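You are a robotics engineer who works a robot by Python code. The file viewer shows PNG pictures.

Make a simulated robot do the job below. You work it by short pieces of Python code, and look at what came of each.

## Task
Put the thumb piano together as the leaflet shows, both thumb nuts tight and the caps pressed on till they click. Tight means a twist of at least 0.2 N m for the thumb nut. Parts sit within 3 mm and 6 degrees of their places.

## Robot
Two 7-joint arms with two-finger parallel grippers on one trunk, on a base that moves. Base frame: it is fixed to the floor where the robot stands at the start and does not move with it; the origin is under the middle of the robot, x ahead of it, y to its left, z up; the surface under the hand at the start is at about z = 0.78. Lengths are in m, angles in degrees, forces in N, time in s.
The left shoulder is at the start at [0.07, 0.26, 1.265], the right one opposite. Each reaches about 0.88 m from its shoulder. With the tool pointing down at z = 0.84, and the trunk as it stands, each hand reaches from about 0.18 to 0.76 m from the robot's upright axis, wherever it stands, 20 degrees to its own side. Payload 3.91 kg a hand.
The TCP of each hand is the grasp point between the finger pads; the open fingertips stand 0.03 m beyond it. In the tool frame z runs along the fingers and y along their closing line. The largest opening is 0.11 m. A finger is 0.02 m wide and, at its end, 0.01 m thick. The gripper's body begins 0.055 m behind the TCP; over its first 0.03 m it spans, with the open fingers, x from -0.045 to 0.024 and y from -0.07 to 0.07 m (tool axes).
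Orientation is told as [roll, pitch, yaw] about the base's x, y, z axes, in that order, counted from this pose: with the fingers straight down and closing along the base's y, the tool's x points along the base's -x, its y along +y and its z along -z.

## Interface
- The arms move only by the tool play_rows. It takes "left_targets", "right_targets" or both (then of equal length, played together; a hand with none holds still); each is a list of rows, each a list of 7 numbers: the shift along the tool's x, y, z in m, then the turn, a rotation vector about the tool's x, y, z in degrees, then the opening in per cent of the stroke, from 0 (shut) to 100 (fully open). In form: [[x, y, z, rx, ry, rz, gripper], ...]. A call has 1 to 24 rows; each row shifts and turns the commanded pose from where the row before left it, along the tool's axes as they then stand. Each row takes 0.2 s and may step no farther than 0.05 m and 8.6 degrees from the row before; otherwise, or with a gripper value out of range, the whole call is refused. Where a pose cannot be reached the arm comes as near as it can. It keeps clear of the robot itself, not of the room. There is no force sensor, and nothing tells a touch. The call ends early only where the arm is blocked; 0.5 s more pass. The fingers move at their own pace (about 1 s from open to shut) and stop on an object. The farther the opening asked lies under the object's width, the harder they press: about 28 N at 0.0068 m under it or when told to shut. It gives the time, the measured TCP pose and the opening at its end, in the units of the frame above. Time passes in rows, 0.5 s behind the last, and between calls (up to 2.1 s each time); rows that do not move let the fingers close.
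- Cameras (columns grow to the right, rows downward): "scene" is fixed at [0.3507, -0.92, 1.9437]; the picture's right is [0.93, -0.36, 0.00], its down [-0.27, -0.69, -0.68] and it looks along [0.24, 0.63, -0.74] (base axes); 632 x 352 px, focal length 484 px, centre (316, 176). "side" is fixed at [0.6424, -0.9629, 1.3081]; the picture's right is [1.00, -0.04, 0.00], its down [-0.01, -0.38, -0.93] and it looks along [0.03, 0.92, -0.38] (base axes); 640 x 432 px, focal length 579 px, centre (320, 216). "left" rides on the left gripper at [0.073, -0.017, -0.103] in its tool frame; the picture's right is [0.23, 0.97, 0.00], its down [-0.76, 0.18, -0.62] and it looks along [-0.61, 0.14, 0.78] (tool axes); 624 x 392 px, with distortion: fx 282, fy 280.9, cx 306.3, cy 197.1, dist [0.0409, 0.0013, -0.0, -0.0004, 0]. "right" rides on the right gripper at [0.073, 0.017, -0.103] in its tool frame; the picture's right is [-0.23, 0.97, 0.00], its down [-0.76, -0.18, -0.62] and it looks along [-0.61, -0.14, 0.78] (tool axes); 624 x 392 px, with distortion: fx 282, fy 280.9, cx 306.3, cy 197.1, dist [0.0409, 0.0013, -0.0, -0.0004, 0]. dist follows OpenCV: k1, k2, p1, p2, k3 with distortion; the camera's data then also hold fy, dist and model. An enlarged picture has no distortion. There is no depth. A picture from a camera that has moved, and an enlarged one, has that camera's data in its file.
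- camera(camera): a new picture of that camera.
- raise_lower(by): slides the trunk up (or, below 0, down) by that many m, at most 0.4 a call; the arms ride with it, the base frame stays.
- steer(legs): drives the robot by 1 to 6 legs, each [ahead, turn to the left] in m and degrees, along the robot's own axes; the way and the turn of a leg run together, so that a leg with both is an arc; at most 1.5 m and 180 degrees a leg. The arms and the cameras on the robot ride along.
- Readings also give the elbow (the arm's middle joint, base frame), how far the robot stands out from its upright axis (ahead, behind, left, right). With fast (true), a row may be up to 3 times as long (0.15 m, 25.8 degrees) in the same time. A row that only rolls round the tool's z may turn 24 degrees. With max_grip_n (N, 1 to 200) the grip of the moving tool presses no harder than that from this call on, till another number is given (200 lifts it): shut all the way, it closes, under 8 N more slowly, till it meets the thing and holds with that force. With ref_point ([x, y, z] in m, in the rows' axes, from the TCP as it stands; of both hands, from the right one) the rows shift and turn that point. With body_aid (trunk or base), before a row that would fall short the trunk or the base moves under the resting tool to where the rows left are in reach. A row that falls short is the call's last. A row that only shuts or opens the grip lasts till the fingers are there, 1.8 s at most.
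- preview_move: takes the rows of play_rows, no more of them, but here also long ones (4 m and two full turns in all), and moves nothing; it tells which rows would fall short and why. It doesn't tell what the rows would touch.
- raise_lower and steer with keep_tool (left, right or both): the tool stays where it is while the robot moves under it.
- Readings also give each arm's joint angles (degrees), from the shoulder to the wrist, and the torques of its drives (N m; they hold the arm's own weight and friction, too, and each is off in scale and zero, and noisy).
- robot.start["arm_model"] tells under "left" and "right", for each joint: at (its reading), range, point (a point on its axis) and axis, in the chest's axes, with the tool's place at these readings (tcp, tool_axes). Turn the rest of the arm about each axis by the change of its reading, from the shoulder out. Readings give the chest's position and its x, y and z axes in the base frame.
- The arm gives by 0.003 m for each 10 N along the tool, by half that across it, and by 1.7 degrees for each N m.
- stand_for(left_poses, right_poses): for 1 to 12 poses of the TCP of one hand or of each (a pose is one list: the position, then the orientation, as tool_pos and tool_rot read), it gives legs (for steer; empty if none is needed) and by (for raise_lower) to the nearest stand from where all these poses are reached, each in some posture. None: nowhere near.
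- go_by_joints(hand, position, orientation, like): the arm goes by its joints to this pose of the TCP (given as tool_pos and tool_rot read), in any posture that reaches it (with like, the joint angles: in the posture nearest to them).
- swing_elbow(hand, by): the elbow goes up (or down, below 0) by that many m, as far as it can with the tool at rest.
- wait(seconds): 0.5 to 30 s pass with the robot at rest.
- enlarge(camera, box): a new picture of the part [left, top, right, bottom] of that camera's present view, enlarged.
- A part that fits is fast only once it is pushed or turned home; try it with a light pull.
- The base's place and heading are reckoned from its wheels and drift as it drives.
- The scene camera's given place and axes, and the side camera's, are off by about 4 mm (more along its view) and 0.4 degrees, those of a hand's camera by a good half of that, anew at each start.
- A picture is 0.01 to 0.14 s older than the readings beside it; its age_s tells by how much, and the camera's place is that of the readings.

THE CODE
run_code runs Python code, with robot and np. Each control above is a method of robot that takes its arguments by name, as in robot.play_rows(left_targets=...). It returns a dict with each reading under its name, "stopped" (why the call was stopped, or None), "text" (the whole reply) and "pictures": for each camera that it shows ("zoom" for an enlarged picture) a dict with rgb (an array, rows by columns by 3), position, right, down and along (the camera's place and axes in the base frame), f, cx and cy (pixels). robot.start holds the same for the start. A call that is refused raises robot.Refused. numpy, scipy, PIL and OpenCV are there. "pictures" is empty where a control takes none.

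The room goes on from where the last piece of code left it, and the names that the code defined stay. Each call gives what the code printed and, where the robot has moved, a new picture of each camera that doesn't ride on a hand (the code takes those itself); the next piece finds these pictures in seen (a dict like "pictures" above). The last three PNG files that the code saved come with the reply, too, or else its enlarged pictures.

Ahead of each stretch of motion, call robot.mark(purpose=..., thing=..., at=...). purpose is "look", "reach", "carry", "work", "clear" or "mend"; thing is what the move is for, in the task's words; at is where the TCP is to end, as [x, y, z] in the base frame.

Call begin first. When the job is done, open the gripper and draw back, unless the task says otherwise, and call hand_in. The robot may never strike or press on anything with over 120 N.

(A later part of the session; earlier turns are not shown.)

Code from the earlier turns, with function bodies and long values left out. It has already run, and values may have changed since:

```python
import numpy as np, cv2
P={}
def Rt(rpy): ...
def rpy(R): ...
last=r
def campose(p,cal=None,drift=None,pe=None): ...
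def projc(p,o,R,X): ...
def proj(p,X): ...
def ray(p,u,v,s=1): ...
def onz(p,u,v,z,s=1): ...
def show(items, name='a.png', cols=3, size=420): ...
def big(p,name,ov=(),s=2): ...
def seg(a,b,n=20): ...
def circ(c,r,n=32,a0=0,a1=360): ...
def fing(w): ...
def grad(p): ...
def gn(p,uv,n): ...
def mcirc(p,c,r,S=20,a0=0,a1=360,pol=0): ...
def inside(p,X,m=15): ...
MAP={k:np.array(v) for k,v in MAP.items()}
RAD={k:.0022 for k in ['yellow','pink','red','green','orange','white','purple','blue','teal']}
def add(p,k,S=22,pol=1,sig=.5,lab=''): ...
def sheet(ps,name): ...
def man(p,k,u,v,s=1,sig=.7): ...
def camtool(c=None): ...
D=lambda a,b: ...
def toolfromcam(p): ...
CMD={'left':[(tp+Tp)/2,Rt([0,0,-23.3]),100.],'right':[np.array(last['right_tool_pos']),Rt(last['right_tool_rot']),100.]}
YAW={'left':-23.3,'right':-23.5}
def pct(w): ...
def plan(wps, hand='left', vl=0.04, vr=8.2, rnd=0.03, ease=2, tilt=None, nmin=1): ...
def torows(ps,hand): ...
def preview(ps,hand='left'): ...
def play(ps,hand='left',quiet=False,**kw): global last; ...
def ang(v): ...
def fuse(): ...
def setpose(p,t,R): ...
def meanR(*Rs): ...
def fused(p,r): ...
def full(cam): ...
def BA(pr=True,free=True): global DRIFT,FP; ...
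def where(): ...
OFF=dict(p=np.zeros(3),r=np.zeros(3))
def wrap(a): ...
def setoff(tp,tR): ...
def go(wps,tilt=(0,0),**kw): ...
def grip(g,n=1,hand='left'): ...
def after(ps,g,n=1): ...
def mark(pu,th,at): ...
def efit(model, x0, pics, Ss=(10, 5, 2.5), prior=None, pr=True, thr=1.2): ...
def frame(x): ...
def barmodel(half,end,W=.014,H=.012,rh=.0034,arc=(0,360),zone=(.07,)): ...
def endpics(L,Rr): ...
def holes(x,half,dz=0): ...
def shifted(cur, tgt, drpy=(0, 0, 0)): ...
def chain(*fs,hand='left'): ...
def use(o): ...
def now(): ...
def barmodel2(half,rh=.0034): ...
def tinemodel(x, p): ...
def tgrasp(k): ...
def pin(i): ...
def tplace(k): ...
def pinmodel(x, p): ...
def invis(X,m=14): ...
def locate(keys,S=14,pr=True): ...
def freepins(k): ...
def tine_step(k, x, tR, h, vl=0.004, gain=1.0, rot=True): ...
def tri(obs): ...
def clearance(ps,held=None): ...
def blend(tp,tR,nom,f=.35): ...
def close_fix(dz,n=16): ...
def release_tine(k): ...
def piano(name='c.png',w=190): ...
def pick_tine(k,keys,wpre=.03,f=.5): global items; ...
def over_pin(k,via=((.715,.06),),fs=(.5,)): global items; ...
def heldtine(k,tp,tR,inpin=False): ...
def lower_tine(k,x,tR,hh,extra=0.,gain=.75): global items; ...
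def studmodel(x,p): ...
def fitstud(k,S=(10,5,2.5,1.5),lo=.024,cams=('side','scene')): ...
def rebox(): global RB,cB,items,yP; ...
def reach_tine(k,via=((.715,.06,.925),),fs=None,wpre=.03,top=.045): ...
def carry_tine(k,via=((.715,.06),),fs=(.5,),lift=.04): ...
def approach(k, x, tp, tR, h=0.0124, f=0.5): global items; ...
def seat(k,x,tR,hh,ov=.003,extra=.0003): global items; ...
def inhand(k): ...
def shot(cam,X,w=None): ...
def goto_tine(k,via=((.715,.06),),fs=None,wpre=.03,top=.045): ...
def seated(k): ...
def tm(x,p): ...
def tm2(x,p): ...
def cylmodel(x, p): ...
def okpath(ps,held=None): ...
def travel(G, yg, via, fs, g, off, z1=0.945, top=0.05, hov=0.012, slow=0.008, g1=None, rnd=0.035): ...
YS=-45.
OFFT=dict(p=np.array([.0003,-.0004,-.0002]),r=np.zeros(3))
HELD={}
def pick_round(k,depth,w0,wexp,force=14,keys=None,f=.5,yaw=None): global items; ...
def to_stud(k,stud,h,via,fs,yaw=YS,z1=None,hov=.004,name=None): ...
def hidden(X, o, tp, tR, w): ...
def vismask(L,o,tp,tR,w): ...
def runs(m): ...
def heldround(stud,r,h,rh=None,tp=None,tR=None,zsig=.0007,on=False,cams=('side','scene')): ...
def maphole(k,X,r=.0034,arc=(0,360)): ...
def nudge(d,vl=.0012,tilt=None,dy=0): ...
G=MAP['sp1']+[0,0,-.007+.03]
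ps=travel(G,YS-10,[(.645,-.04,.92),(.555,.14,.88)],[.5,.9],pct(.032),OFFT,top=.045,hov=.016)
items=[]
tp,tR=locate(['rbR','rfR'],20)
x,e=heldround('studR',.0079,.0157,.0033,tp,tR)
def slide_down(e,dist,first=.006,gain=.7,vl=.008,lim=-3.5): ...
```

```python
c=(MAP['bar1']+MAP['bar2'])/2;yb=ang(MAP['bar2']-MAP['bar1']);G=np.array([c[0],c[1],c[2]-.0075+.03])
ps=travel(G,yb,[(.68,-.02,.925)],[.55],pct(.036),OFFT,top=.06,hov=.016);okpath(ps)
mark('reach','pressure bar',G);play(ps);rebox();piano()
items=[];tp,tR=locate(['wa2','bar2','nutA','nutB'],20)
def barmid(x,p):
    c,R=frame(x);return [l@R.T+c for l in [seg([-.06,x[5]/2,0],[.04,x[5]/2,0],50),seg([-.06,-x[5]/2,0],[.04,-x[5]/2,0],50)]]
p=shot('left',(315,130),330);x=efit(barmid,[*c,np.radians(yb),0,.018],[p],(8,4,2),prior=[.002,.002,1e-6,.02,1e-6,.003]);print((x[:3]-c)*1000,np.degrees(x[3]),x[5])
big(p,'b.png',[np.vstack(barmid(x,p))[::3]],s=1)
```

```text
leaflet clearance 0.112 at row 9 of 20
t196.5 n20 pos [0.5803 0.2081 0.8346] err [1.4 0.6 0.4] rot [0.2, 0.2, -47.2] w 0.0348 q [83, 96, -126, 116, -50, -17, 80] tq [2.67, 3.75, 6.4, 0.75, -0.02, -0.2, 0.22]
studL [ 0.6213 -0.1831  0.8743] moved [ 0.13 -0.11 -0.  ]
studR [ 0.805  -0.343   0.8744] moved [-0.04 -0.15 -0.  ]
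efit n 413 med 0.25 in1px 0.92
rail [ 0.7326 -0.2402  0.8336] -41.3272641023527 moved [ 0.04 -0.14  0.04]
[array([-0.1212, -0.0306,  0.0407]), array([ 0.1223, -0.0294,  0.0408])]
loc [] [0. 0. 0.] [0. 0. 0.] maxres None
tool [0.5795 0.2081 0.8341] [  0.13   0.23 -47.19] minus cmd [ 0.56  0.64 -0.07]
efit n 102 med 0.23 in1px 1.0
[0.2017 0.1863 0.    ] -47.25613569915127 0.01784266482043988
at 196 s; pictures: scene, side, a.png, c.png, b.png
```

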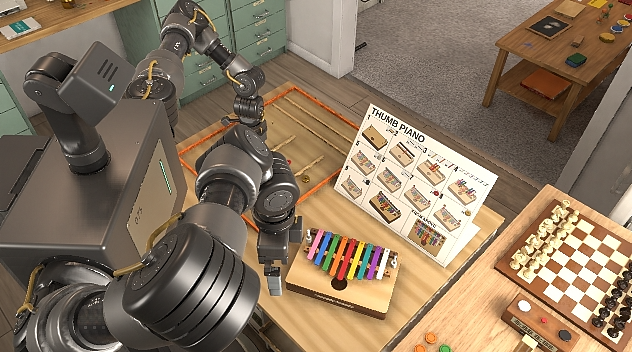

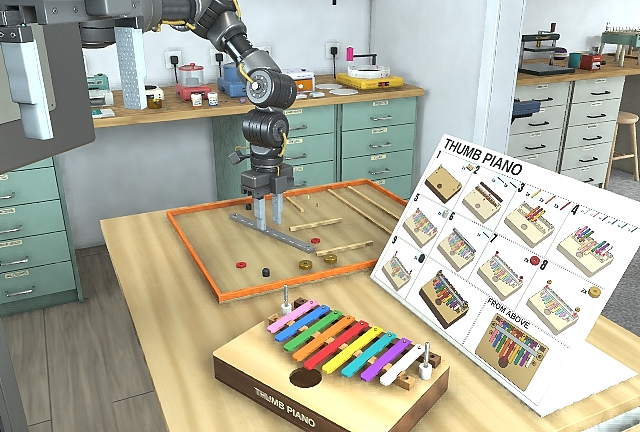

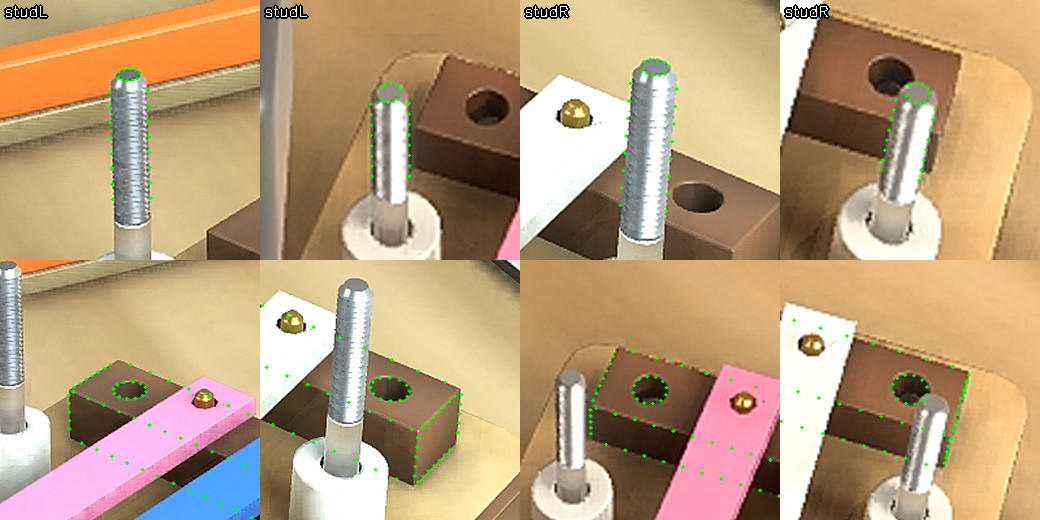

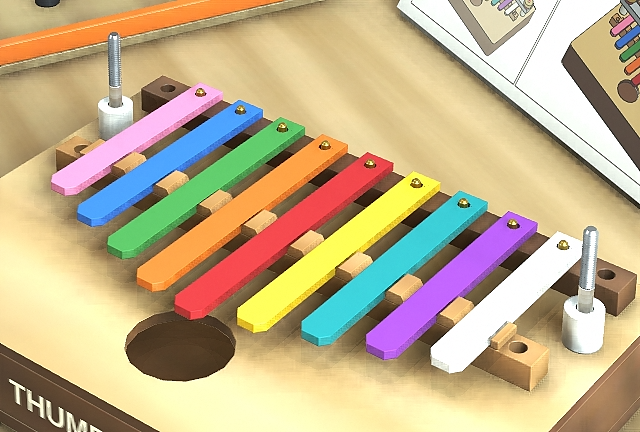

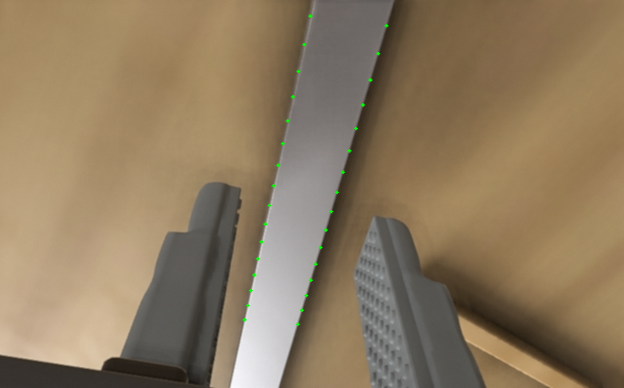

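```python
blend(tp,tR,OFFT,.5);play(go([(G+[0,0,.006],yb,pct(.036)),(G,yb,pct(.036))],vl=.005,ease=0));play(grip(0),max_grip_n=30)
assert .015<last['left_gripper_width']<.0185
T=(MAP['studL']+MAP['studR'])/2;yT=ang(MAP['studR']-MAP['studL']);halfS=D('studL','studR')/2
OFFB=dict(p=np.array([.0012,-.0002,-.0002]),r=np.array([0,0,0.05]))
Tt=T+[0,0,.0323]
ps=travel(Tt,yT,[(.655,-.02,.94)],[.5],0,OFFB,z1=.885,top=.035,hov=.005,slow=.007);okpath(ps,np.array([[s,0,.03] for s in np.linspace(-.135,.135,10)]))
mark('carry','pressure bar',Tt-[0,0,.036]);play(ps)
m=barmodel2(halfS,.0036)
def fitbar(z,x0=None):
    pics=endpics(np.r_[MAP['studL'][:2],z]+[.01,0,0],np.r_[MAP['studR'][:2],z])
    x=efit(m,[T[0],T[1],z,np.radians(yT),0,halfS+.009,.018,.01] if x0 is None else x0,pics,(12,6,3,2),prior=[.01,.01,.01,.05,.05,.002,.0005,.0005]);print(x,np.degrees(x[3:5]))
    hl,hr=holes(x,halfS,-x[7]);print('L',((hl-MAP['studL'])*1000).round(2),'R',((hr-MAP['studR'])*1000).round(2))
    show([(p,(hl if p['end']<0 else hr),100 if p['cam']=='side' else 55,[np.vstack(m(x,p))[::2]],p['cam']) for p in pics],'a.png',4,320);return x,hl,hr
x,hl,hr=fitbar(T[2]+.015)
```

```text
t197.6 n4 pos [0.5793 0.2074 0.817 ] err [ 0.5  0.5 -1.1] rot [0.2, 0.2, -47.2] w 0.0348 q [81, 93, -128, 114, -45, -17, 80] tq [2.76, 4.41, 5.77, 0.22, 0.08, -0.19, 0.19]
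t198.4 n1 pos [0.5796 0.2069 0.818 ] err [ 0.8 -0.  -0.1] rot [-0.1, 0.0, -47.1] w 0.0174 q [81, 93, -128, 114, -45, -17, 80] tq [3.0, 4.61, 6.06, 0.91, 0.01, 0.08, 0.23]
leaflet clearance 0.104 at row 4 of 17
t202.3 n17 pos [ 0.7134 -0.2632  0.912 ] err [ 1.5 -0.3  0.2] rot [-0.1, 0.2, -41.2] w 0.0173 q [92, 22, -113, 94, -68, 0, 144] tq [21.12, 1.4, 8.99, -1.28, 0.05, -0.13, 0.23]
efit n 527 med 0.25 in1px 0.9
[ 0.7135 -0.2624  0.8886 -0.7214  0.0034  0.1337  0.0182  0.0093] [-41.335    0.1933]
L [0.76 1.12 5.49] R [-0.06  0.19  4.62]
at 202 s; pictures: scene, side, a.png
```

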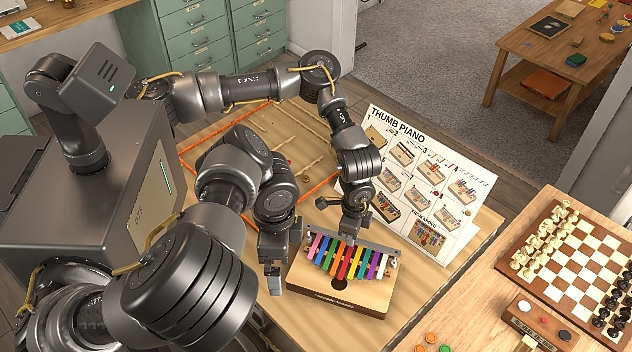

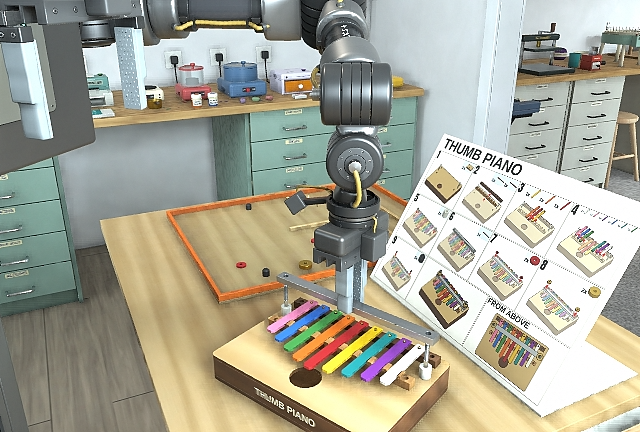

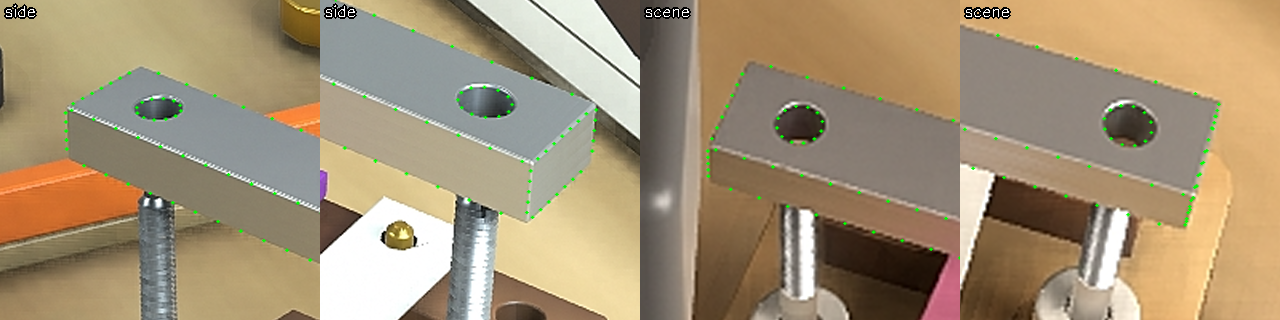

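```python
cur=(hl+hr)/2;tg=T+(cur-T)*[.25,.25,0]
p1,y1,t1=shifted(cur,tg,(0.05,-.15,(yT-np.degrees(x[3]))*.85))
t0=np.array(last['left_joint torques'])
play(chain(lambda:plan([(p1+[0,0,.003],y1,0)],tilt=t1,vl=.0015,ease=0),lambda:plan([(p1-[0,0,.006],y1,0)],tilt=t1,vl=.002,ease=0)))
print((np.array(last['left_joint torques'])-t0).round(1))
x,hl,hr=fitbar(T[2]+.0035)
```

```text
t204.0 n7 pos [ 0.7116 -0.2613  0.8991] err [ 0.   2.  -1.7] rot [-0.1, 0.1, -40.7] w 0.0173 q [91, 22, -113, 93, -67, 0, 143] tq [21.16, 0.58, 8.78, -1.12, -0.16, -0.19, 0.3]
[ 0.  -0.8 -0.2  0.2 -0.2 -0.1  0.1]
efit n 514 med 0.41 in1px 0.86
[ 0.7132 -0.2624  0.8773 -0.7136  0.0022  0.1336  0.0177  0.0095] [-40.8859   0.1255]
L [-0.15  0.45 -6.24] R [ 0.29  0.96 -6.83]
at 204 s; pictures: scene, side, a.png
```

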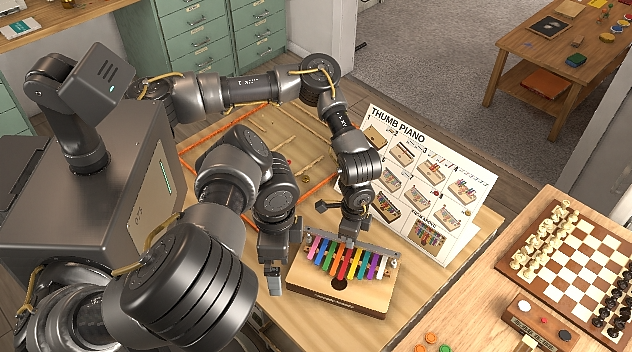

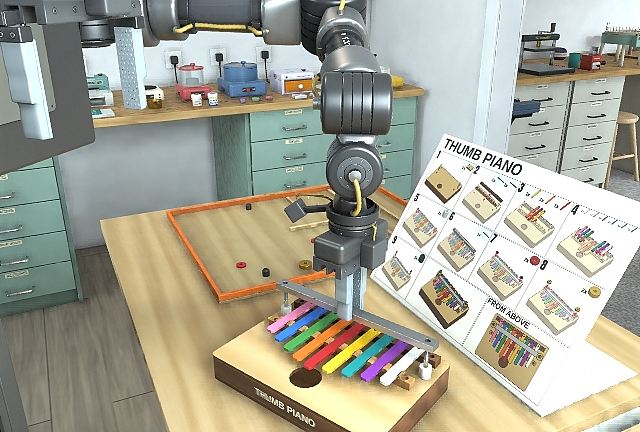

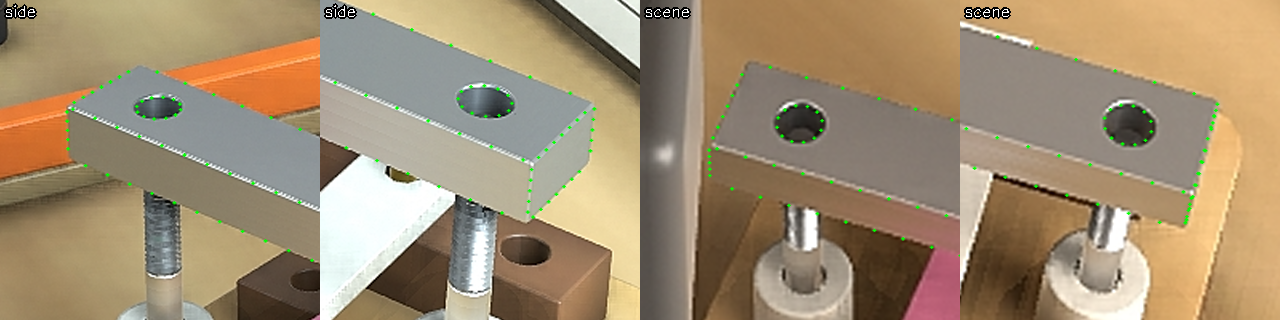

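```python
p,R,g=CMD['left']
play(chain(lambda:plan([(p+[0,-.0005,-.024],YAW['left']-.08,0)],tilt=rpy(R)[:2],vl=.007,ease=1),lambda:nudge([0,0,-.0056],vl=.002)))
x,hl,hr=fitbar(.8478)
```

```text
t205.9 n8 pos [ 0.7129 -0.2638  0.8695] err [ 1.3  0.  -1.7] rot [-0.1, 0.0, -40.7] w 0.0173 q [87, 21, -114, 90, -65, -2, 141] tq [20.6, 1.48, 8.43, -0.71, 0.04, -0.1, 0.33]
efit n 484 med 0.45 in1px 0.89
[ 0.7133 -0.2637  0.8481 -0.7145 -0.0009  0.1336  0.0177  0.0097] [-40.9383  -0.0538]
L [  0.02  -0.75 -36.1 ] R [  0.31  -0.41 -35.92]
at 206 s; pictures: scene, side, a.png
```

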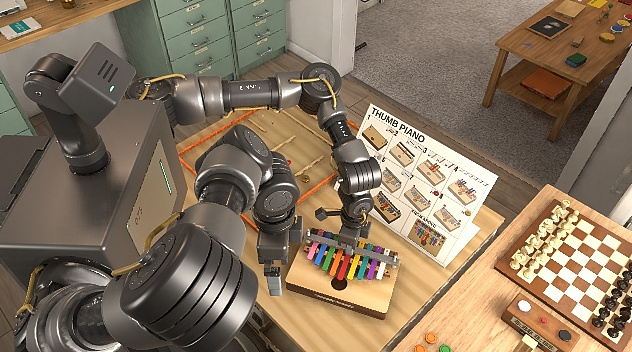

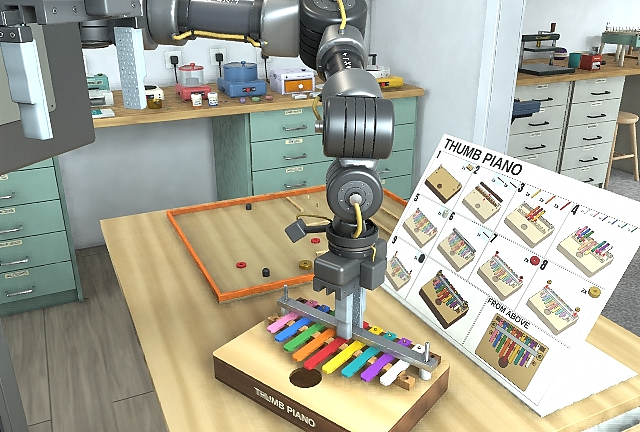

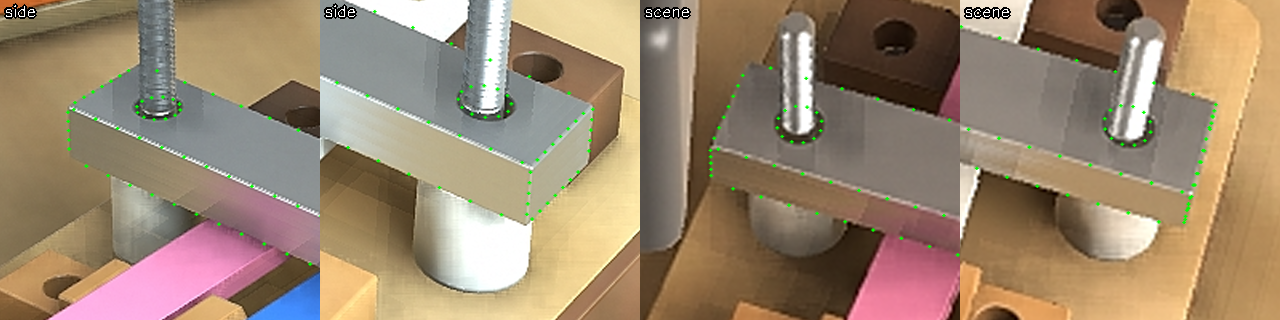

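```python
mark('clear','pressure bar',now()+[0,0,.05]);play(grip(pct(.028)),quiet=True)
G=MAP['wa2']+[0,0,-.003+.03]
ps=travel(G,-88,[(.695,-.03,.915)],[.55],pct(.036),OFFT,z1=.93,top=.055,hov=.013);okpath(ps)
mark('reach','washer',G);play(ps)
x,hl,hr=fitbar(.8478);ZBAR=x[2];rebox();piano()
big(shot('left',(315,150),300),'b.png',[circ(MAP['wa2'],.01)],s=1)
```

```text
leaflet clearance 0.089 at row 7 of 15
t210.1 n15 pos [0.6807 0.1628 0.8292] err [ 1.8  0.6 -0.8] rot [-0.1, 0.1, -88.2] w 0.0353 q [87, 80, -126, 104, -53, -9, 46] tq [7.75, 1.65, 6.76, -0.57, 0.06, -0.11, 0.21]
efit n 504 med 0.41 in1px 0.85
[ 0.7131 -0.2635  0.8479 -0.7139 -0.002   0.1336  0.0175  0.0099] [-40.9044  -0.1134]
L [ -0.22  -0.62 -36.51] R [  0.17  -0.18 -36.08]
studL [ 0.6213 -0.1831  0.8743] moved [-0.    0.01 -0.  ]
studR [ 0.8049 -0.343   0.8744] moved [-0.03  0.02 -0.  ]
efit n 353 med 0.3 in1px 0.92
rail [ 0.7326 -0.2401  0.8337] -41.272197561822 moved [0.06 0.05 0.07]
[array([-0.1212, -0.0306,  0.0407]), array([ 0.1222, -0.0296,  0.0408])]
at 210 s; pictures: scene, side, a.png, c.png, b.png
```

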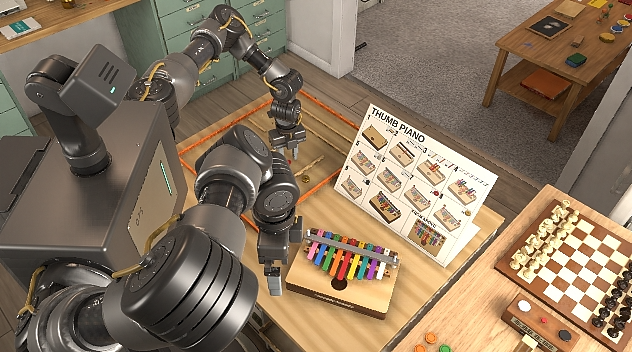

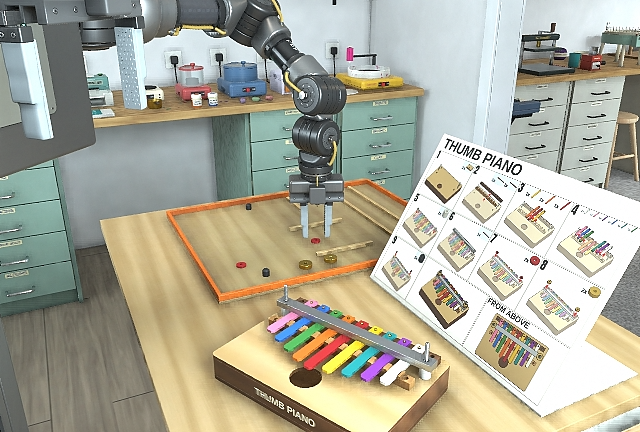

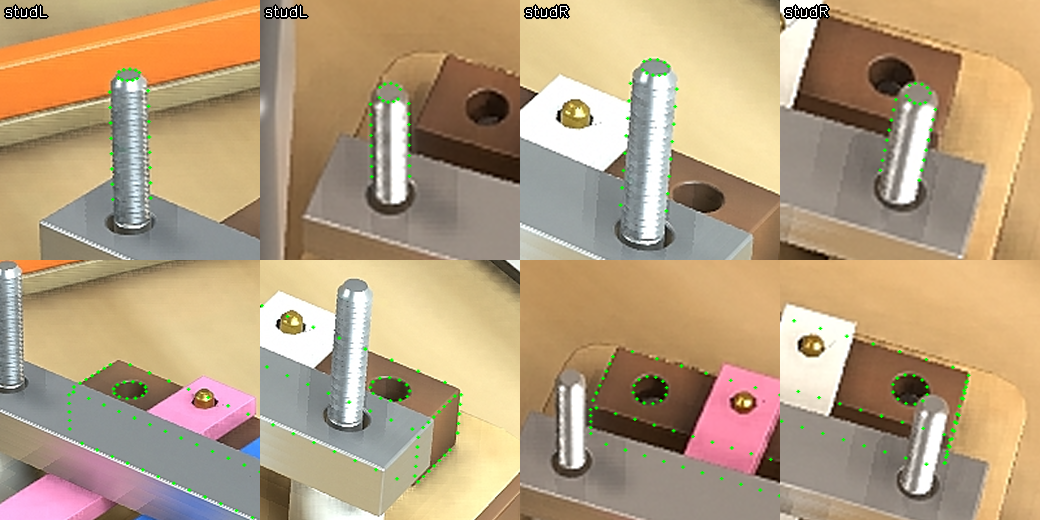

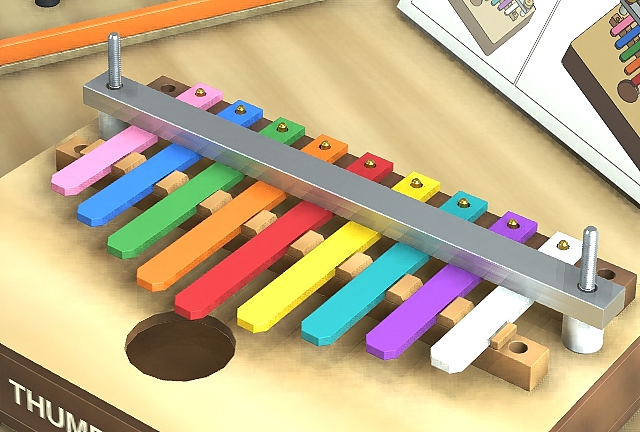

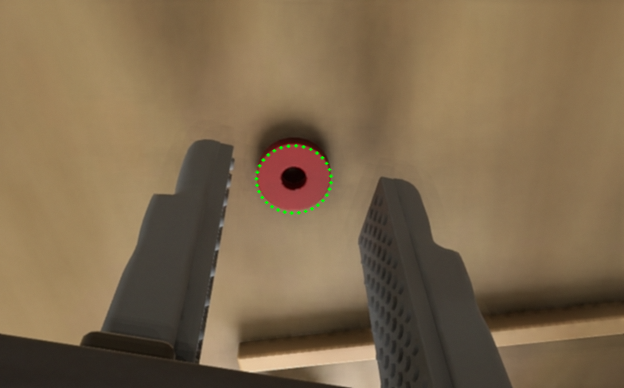

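```python
RAD['wa1']=RAD['wa2']=.0034
pick_round('wa2',.0031,.036,.0187,force=12)
big(shot('side',MAP['wa2'],50),'c.png',s=1)
OFFB=dict(p=np.array([.0015,-.0002,.0]),r=np.array([0,0,0.]))
to_stud('wa2','studL',.004,[(.655,0,.93)],[.5],yaw=-88.,z1=.87,name='washer')
items=[];tp,tR=locate(['rbL'],20);x,e=heldround('studL',.00995,.004,.0034,tp,tR)
```

```text
loc ['wa2'] [ 0.17 -0.49  0.25] [-0.01 -0.   -0.  ] maxres 0.1
tool [0.6806 0.1623 0.8294] [ -0.05   0.17 -88.21] minus cmd [ 1.7   0.12 -0.52]
t211.1 n3 pos [0.6799 0.1628 0.816 ] err [ 1.7  0.9 -1. ] rot [-0.2, 0.1, -88.2] w 0.0353 q [85, 79, -126, 102, -50, -9, 46] tq [8.4, 3.05, 6.77, -0.46, 0.08, -0.22, 0.2]
loc ['wa2'] [ 0.15 -0.28  0.17] [-0. -0. -0.] maxres 0.1
tool [0.6795 0.1632 0.8168] [ -0.11   0.15 -88.21] minus cmd [ 1.3   1.26 -0.19]
grasp miss (tool axes) [-1.39 -0.35  0.17]
t212.6 n1 pos [0.6802 0.1624 0.8162] err [ 2.   0.5 -0.8] rot [-0.2, 0.1, -88.2] w 0.018 q [85, 79, -126, 102, -50, -9, 46] tq [8.68, 3.27, 7.02, -0.12, -0.09, -0.24, 0.25]
top centre in hand [-1.07 -0.08 27.07]
leaflet clearance 0.124 at row 4 of 14
t216.1 n14 pos [ 0.6201 -0.1814  0.909 ] err [ 0.2  0.5 -0.4] rot [0.1, 0.0, -87.8] w 0.0 q [92, 32, -115, 123, -69, -11, 114] tq [16.75, 1.45, 7.24, 0.14, -0.03, -0.18, 0.27]
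loc ['rbL'] [0.65 0.51 0.  ] [ 0.01 -0.01  0.  ] maxres 0.2
tool [ 0.6205 -0.1811  0.9092] [  0.17  -0.04 -87.86] minus cmd [ 0.6   0.79 -0.18]
in hand [-0.68 -0.05 27.04] bottom centre vs stud tip (x,y,z) [-0.81  1.36  3.85]
at 216 s; pictures: scene, side, a.png, c.png, b.png
```

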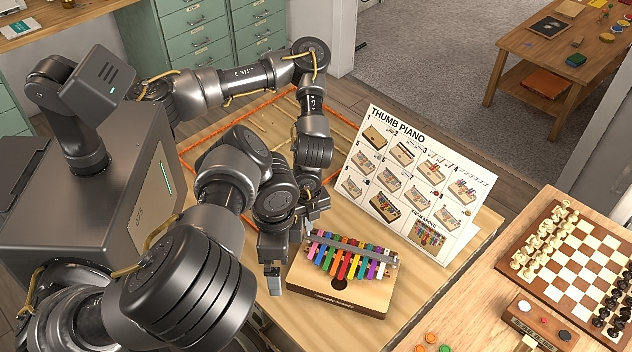

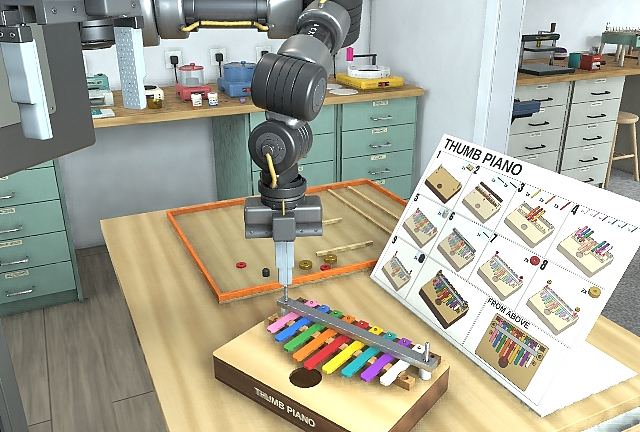

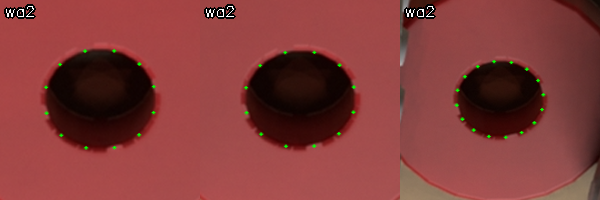

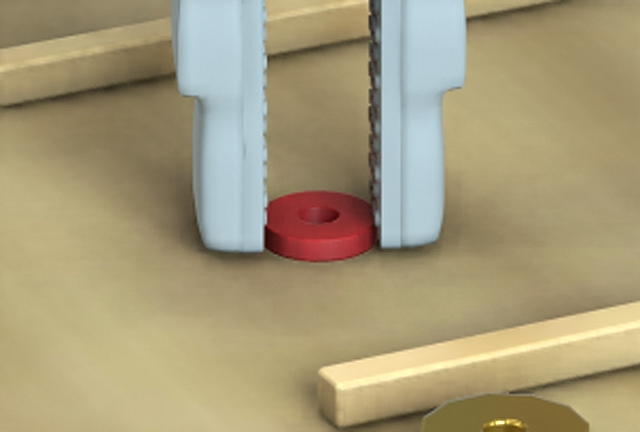

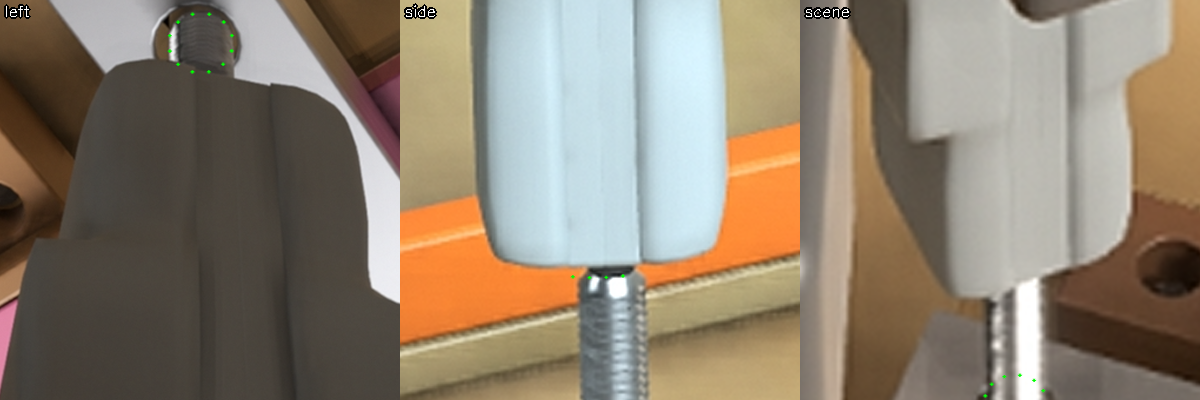

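```python
big(shot('side',(322,262),70),'a.png');big(shot('scene',(300,185),80),'b.png')
```

```text
at 216 s; pictures: a.png, b.png
```

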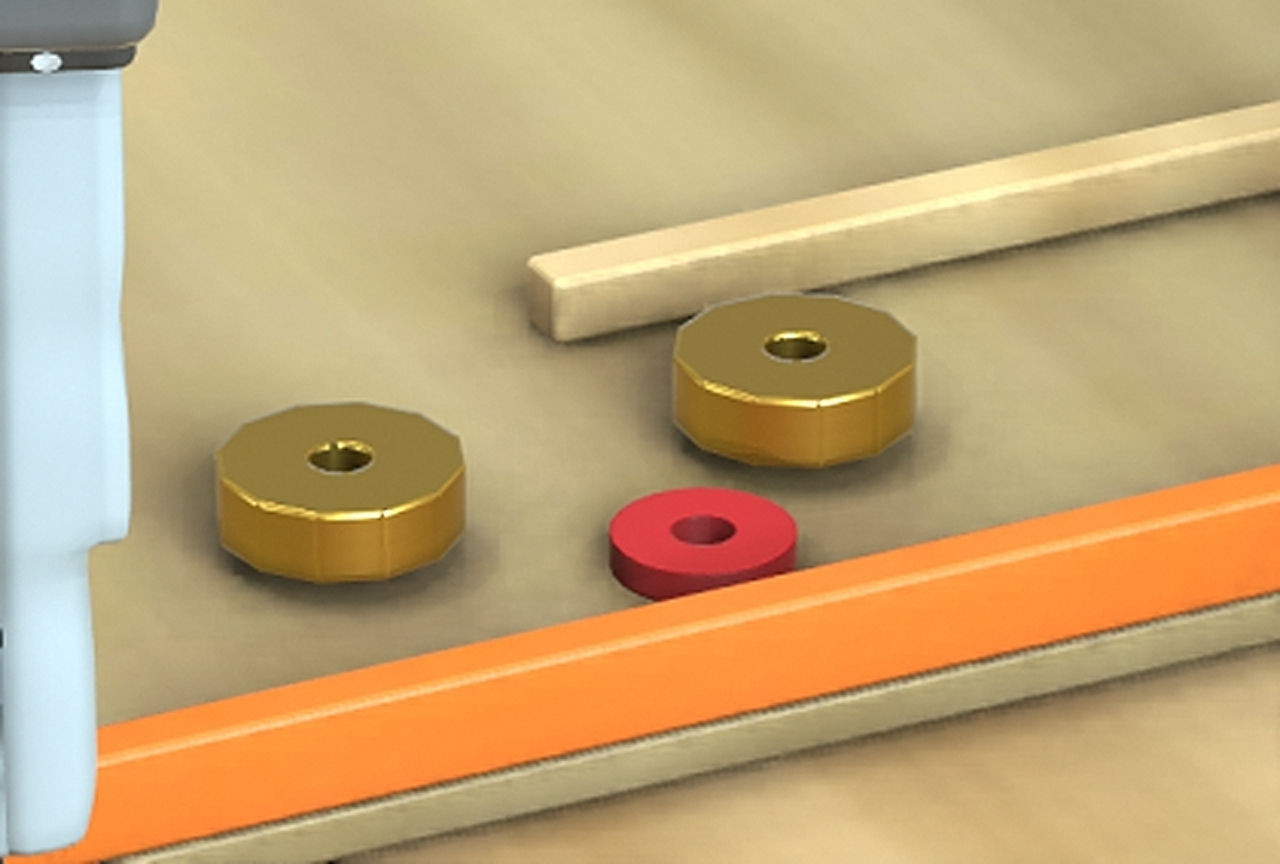

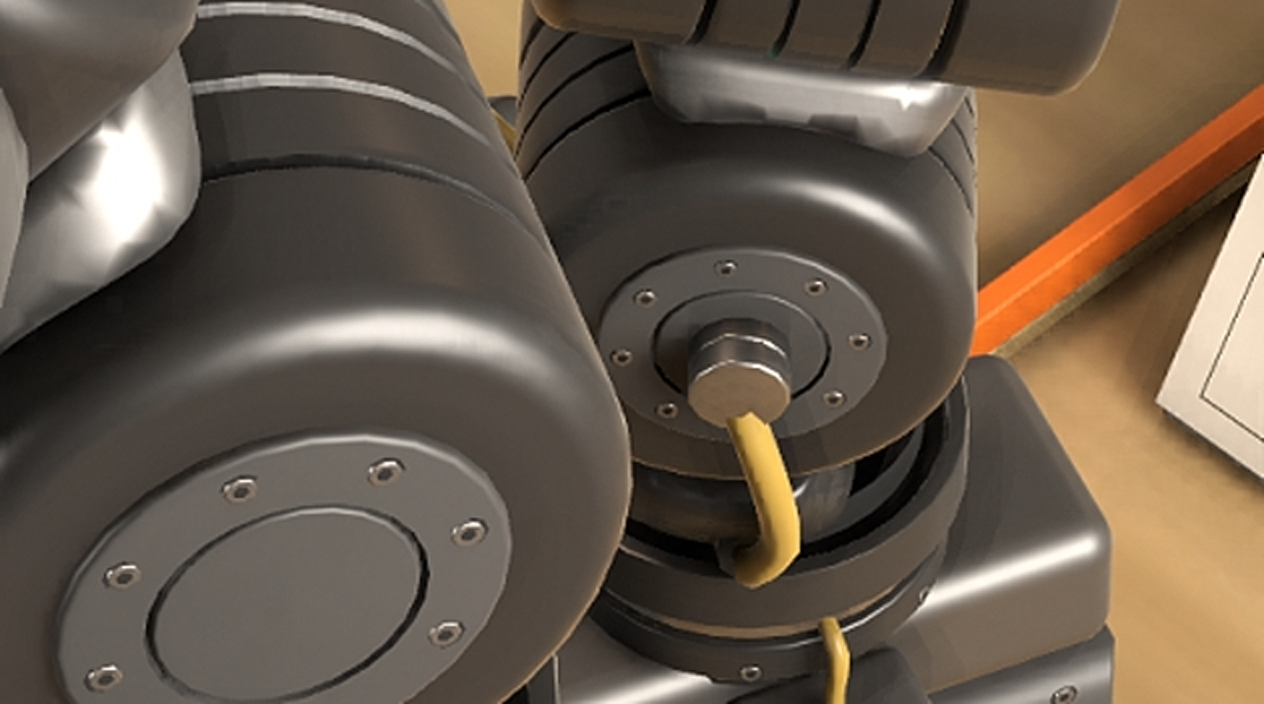

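```python
p=shot('side',(322,262),70)
w=onz(p,703,531,.7898,2);u=mcirc(p,w,.0034,6)[0];MAP['wa2']=onz(p,*u,.7898);print(MAP['wa2'])
for k in('nutA','nutB'):
    u=mcirc(p,MAP[k],.003,6)[0];print(k,(onz(p,*u,MAP[k][2])-MAP[k])*1000)
n2=np.array([np.cos(np.radians(22.85)),np.sin(np.radians(22.85)),0]);t2=np.array([-n2[1],n2[0],0])
rel=lambda X:(np.array([(X-MAP['wa2'])@n2,(X-MAP['wa2'])@t2,X[2]])*1000).round(1)
print('nutA',rel(MAP['nutA']),'nutB',rel(MAP['nutB']))
q=P['c_tray3']
for z in(.795,.797,.799,.801):
    print(z,'side',rel(onz(p,400,657,z,2)),rel(onz(p,1200,483,z,2)),'scene',rel(onz(q,600,662,z,2)),rel(onz(q,900,446,z,2)))
```

```text
[0.6937 0.0366 0.7898]
nutA [0.0043 0.2092 0.    ]
nutB [-0.0453  0.1478  0.    ]
nutA [-33.6  19.  796.6] nutB [ 21.8  22.  796.6]
0.795 side [-44.7 -21.  795. ] [ 47.8 -21.9 795. ] scene [-38.  -25.5 795. ] [ 77.  -26.3 795. ]
0.797 side [-46.3 -24.4 797. ] [ 45.9 -25.3 797. ] scene [-39.1 -26.8 797. ] [ 75.6 -27.6 797. ]
0.799 side [-47.8 -27.8 799. ] [ 44.  -28.7 799. ] scene [-40.3 -28.  799. ] [ 74.3 -28.8 799. ]
0.801 side [-49.3 -31.3 801. ] [ 42.1 -32.2 801. ] scene [-41.4 -29.3 801. ] [ 73.  -30.1 801. ]
at 216 s; pictures: 856_zoom.png
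```

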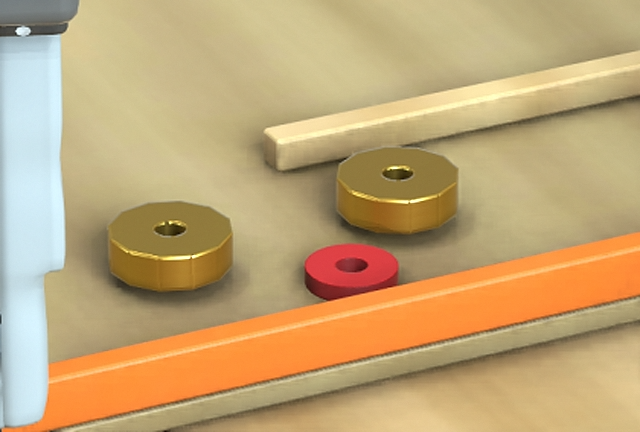

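```python
OFFT=dict(p=np.array([.0012,.0003,-.0003]),r=np.zeros(3))
G=MAP['wa2']+[.0004,0,-.0038+.03]
ps=travel(G,-95,[(.67,-.04,.915)],[.6],pct(.0255),OFFT,z1=.922,top=.055,hov=.014);okpath(ps)
mark('mend','washer',G);play(ps)
items=[];RAD['nutA']=RAD['nutB']=.0032;tp,tR=locate(['wa2','nutA','nutB'],25);show(items,'a.png',8,150)
big(shot('left',(315,150),300),'b.png',[circ(MAP['wa2'],.01)],s=1);big(shot('side',MAP['wa2']+[0,0,.008],60),'c.png',s=1)
```

```text
leaflet clearance 0.061 at row 10 of 11
t218.7 n11 pos [0.6945 0.0379 0.8297] err [ 1.6  1.6 -0.6] rot [-0.1, 0.1, -94.7] w 0.025 q [86, 64, -123, 108, -55, -13, 60] tq [12.29, 1.63, 7.54, -0.14, 0.07, -0.02, 0.17]
loc ['wa2', 'nutA', 'nutB'] [0.29 0.85 0.05] [0.02 0.01 0.01] maxres 2.0
tool [0.6935 0.0382 0.8299] [ -0.09   0.05 -94.7 ] minus cmd [ 0.61  1.89 -0.38]
at 219 s; pictures: scene, side, a.png, b.png, c.png
```

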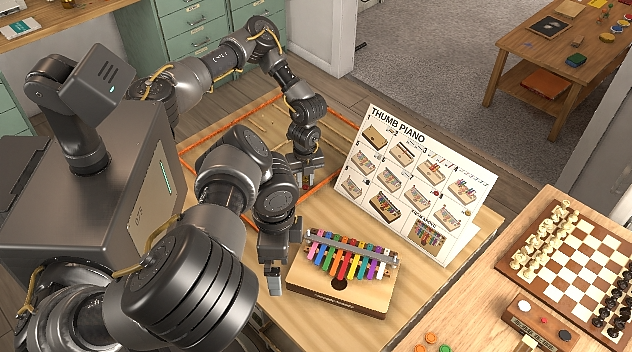

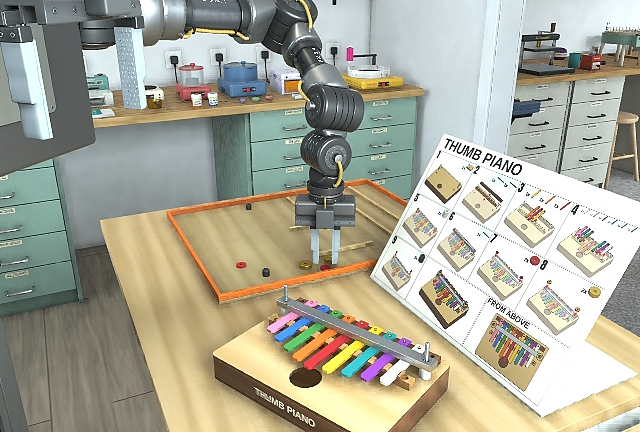

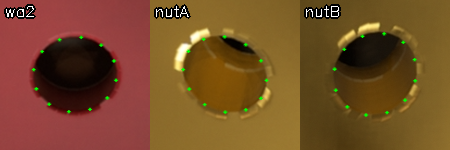

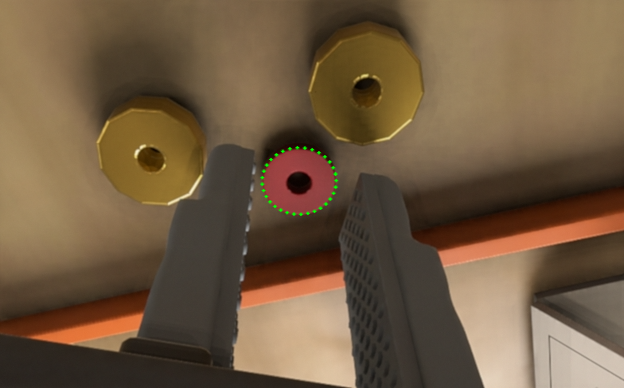

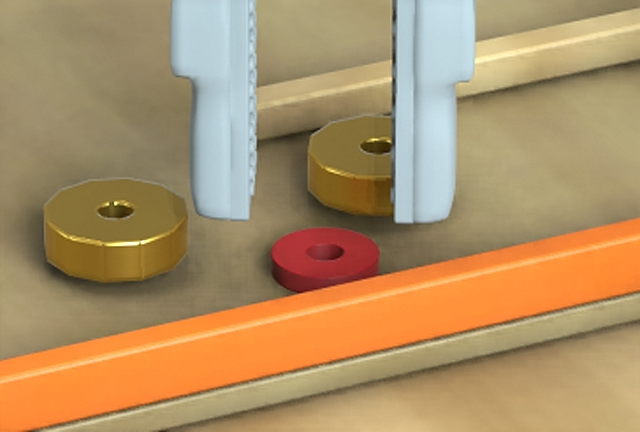

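```python
blend(tp,tR,OFFT,.6);G=MAP['wa2']+[.0003,0,-.0041+.03];yaw=YAW['left']+OFF['r'][2];g=CMD['left'][2]
play(chain(lambda:go([(G+[0,0,.011],yaw,g)],vl=.004,ease=0),lambda:go([(G,yaw,g)],vl=.0035,ease=0)))
items=[];tp,tR=locate(['wa2','nutA','nutB'],25);print('tips over floor',(tp[2]-.03-.7858)*1000,'miss',tR.T@(G-tp)*1000)
p=shot('side',MAP['wa2']+[0,0,.004],45);big(p,'c.png',[fing(last['left_gripper_width'])@tR.T+tp],s=2)
```

```text
t220.0 n5 pos [0.6935 0.0348 0.8153] err [ 0.4 -0.5 -0.7] rot [0.0, 0.1, -94.7] w 0.025 q [83, 63, -123, 106, -53, -13, 59] tq [11.93, 3.28, 6.51, -0.28, 0.14, -0.16, 0.23]
loc ['wa2', 'nutA', 'nutB'] [0.98 0.73 0.64] [0.03 0.01 0.01] maxres 2.7
tool [0.6942 0.0357 0.816 ] [ -0.05   0.15 -94.71] minus cmd [ 1.1   0.35 -0.01]
tips over floor 0.23495369576220781 miss [ 0.8824 -0.328   0.3375]
at 220 s; pictures: scene, side, c.png
```

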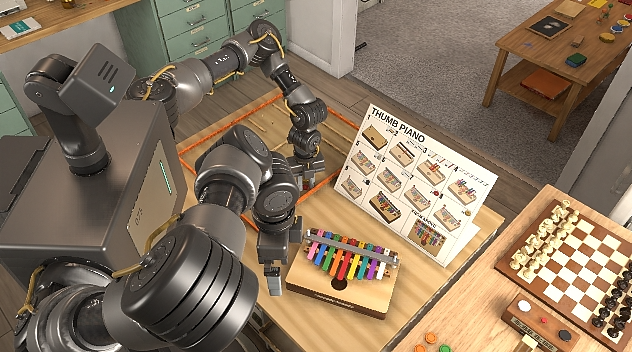

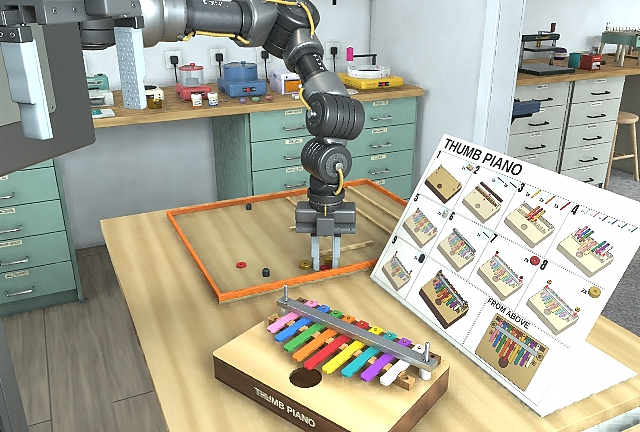

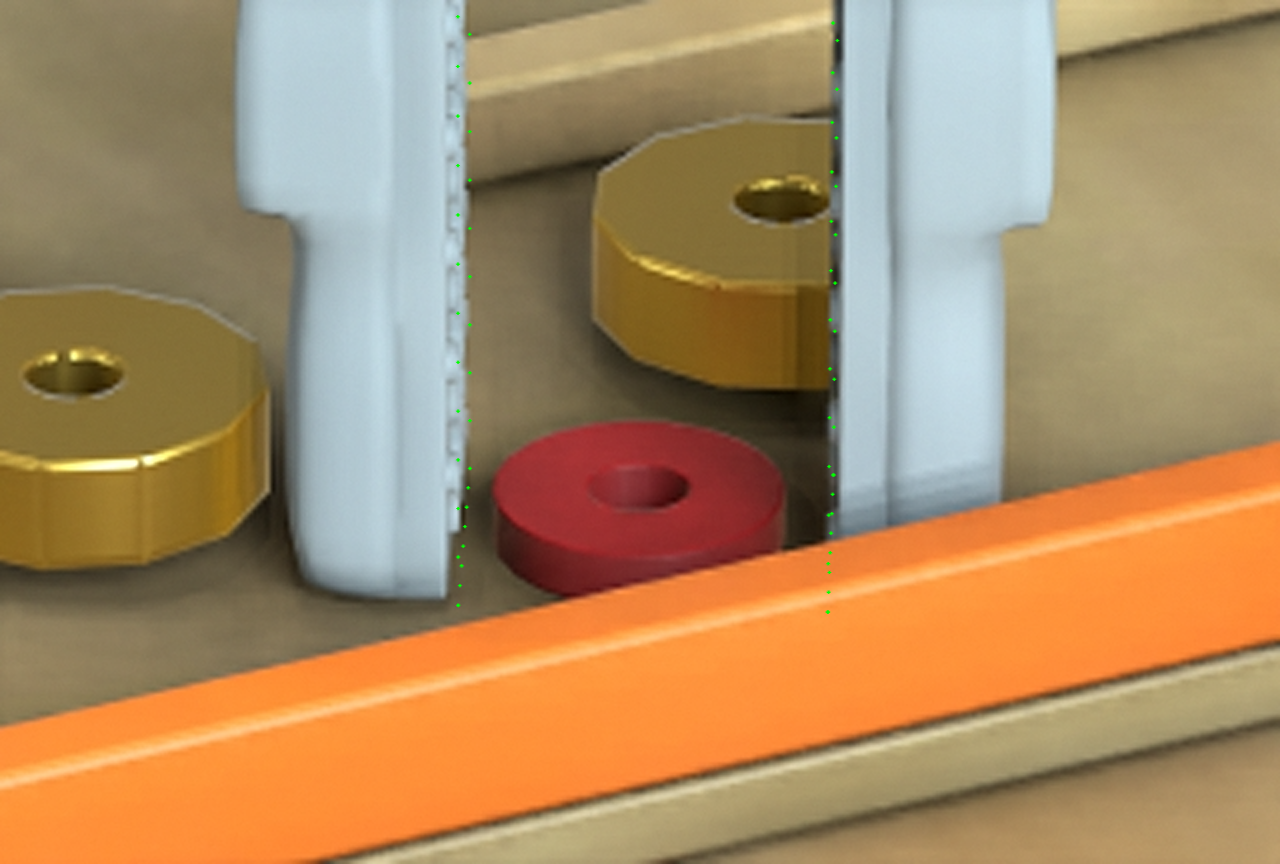

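```python
p,R,g=CMD['left'];q=p+[-.0003,0,-.0006]
play([(q,R,g,YAW['left']),(q,R,0,YAW['left'])],max_grip_n=6)
tp,tR=locate(['nutA','nutB'],25)
def held_top(k,ztop):
    tp,tR=toolfromcam(full('left'));h=tp+tR@[0,0,ztop];p=shot('left',h);u,kk,_,ring=mcirc(p,h,RAD[k],35);o,d=ray(p,*u);o=tR.T@(o-tp);d=tR.T@d
    HELD['top']=o+d*(ztop-o[2])/d[2];HELD['k']=k;print('top centre in hand',(HELD['top']*1000).round(2))
held_top('wa2',tp[2]-.7898)
big(shot('side',MAP['wa2']+[0,0,.004],45),'c.png',s=1)
```

```text
t221.3 n2 pos [0.6934 0.0348 0.8153] err [ 0.6 -0.5 -0.1] rot [0.0, 0.0, -95.0] w 0.0192 q [83, 63, -123, 106, -53, -13, 59] tq [11.3, 2.37, 6.32, -0.19, 0.05, -0.09, 0.23]
loc ['nutA', 'nutB'] [0.56 0.58 0.4 ] [ 0.01 -0.   -0.02] maxres 0.4
tool [0.6939 0.0358 0.8162] [  0.02  -0.   -95.09] minus cmd [1.08 0.44 0.77]
top centre in hand [ 0.51 -0.12 26.41]
at 221 s; pictures: scene, side, c.png
```

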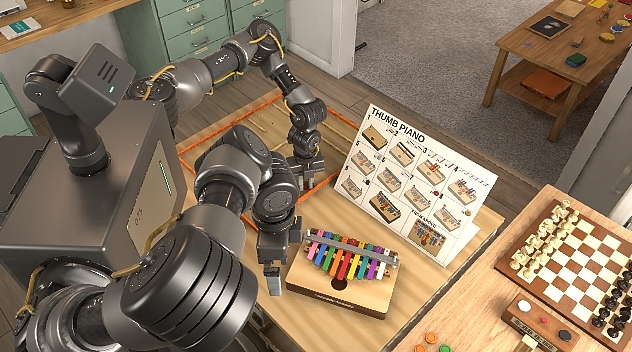

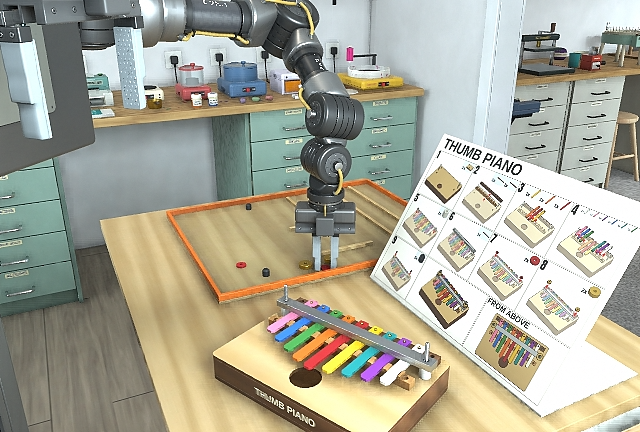

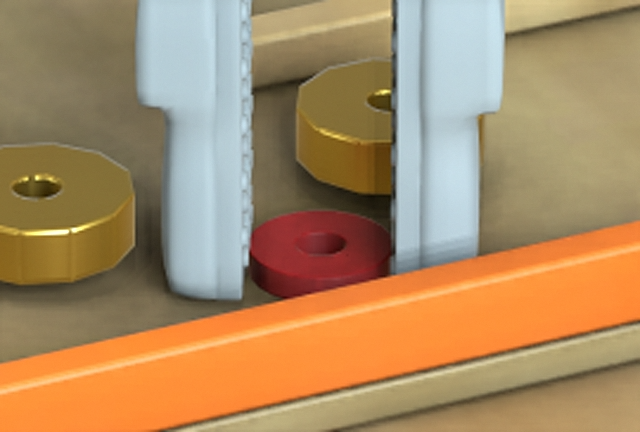

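```python
mark('mend','washer',now()+[0,0,.025])
p,R,g=CMD['left'];play(plan([(p+[0,0,.025],YAW['left'],0)],tilt=rpy(R)[:2],vl=.015,ease=1))
held_top('wa2',.0264)
tp,tR=toolfromcam(full('left'));big(shot('side',tp-[0,0,.028],45),'c.png',s=1)
```

```text
t222.3 n3 pos [0.6924 0.037  0.8381] err [-0.4  1.7 -2.3] rot [0.0, 0.0, -95.0] w 0.0192 q [86, 64, -122, 109, -57, -13, 60] tq [13.19, 1.37, 7.65, -0.3, -0.04, -0.06, 0.28]
top centre in hand [ 0.48 -0.16 26.4 ]
at 222 s; pictures: scene, side, c.png
```

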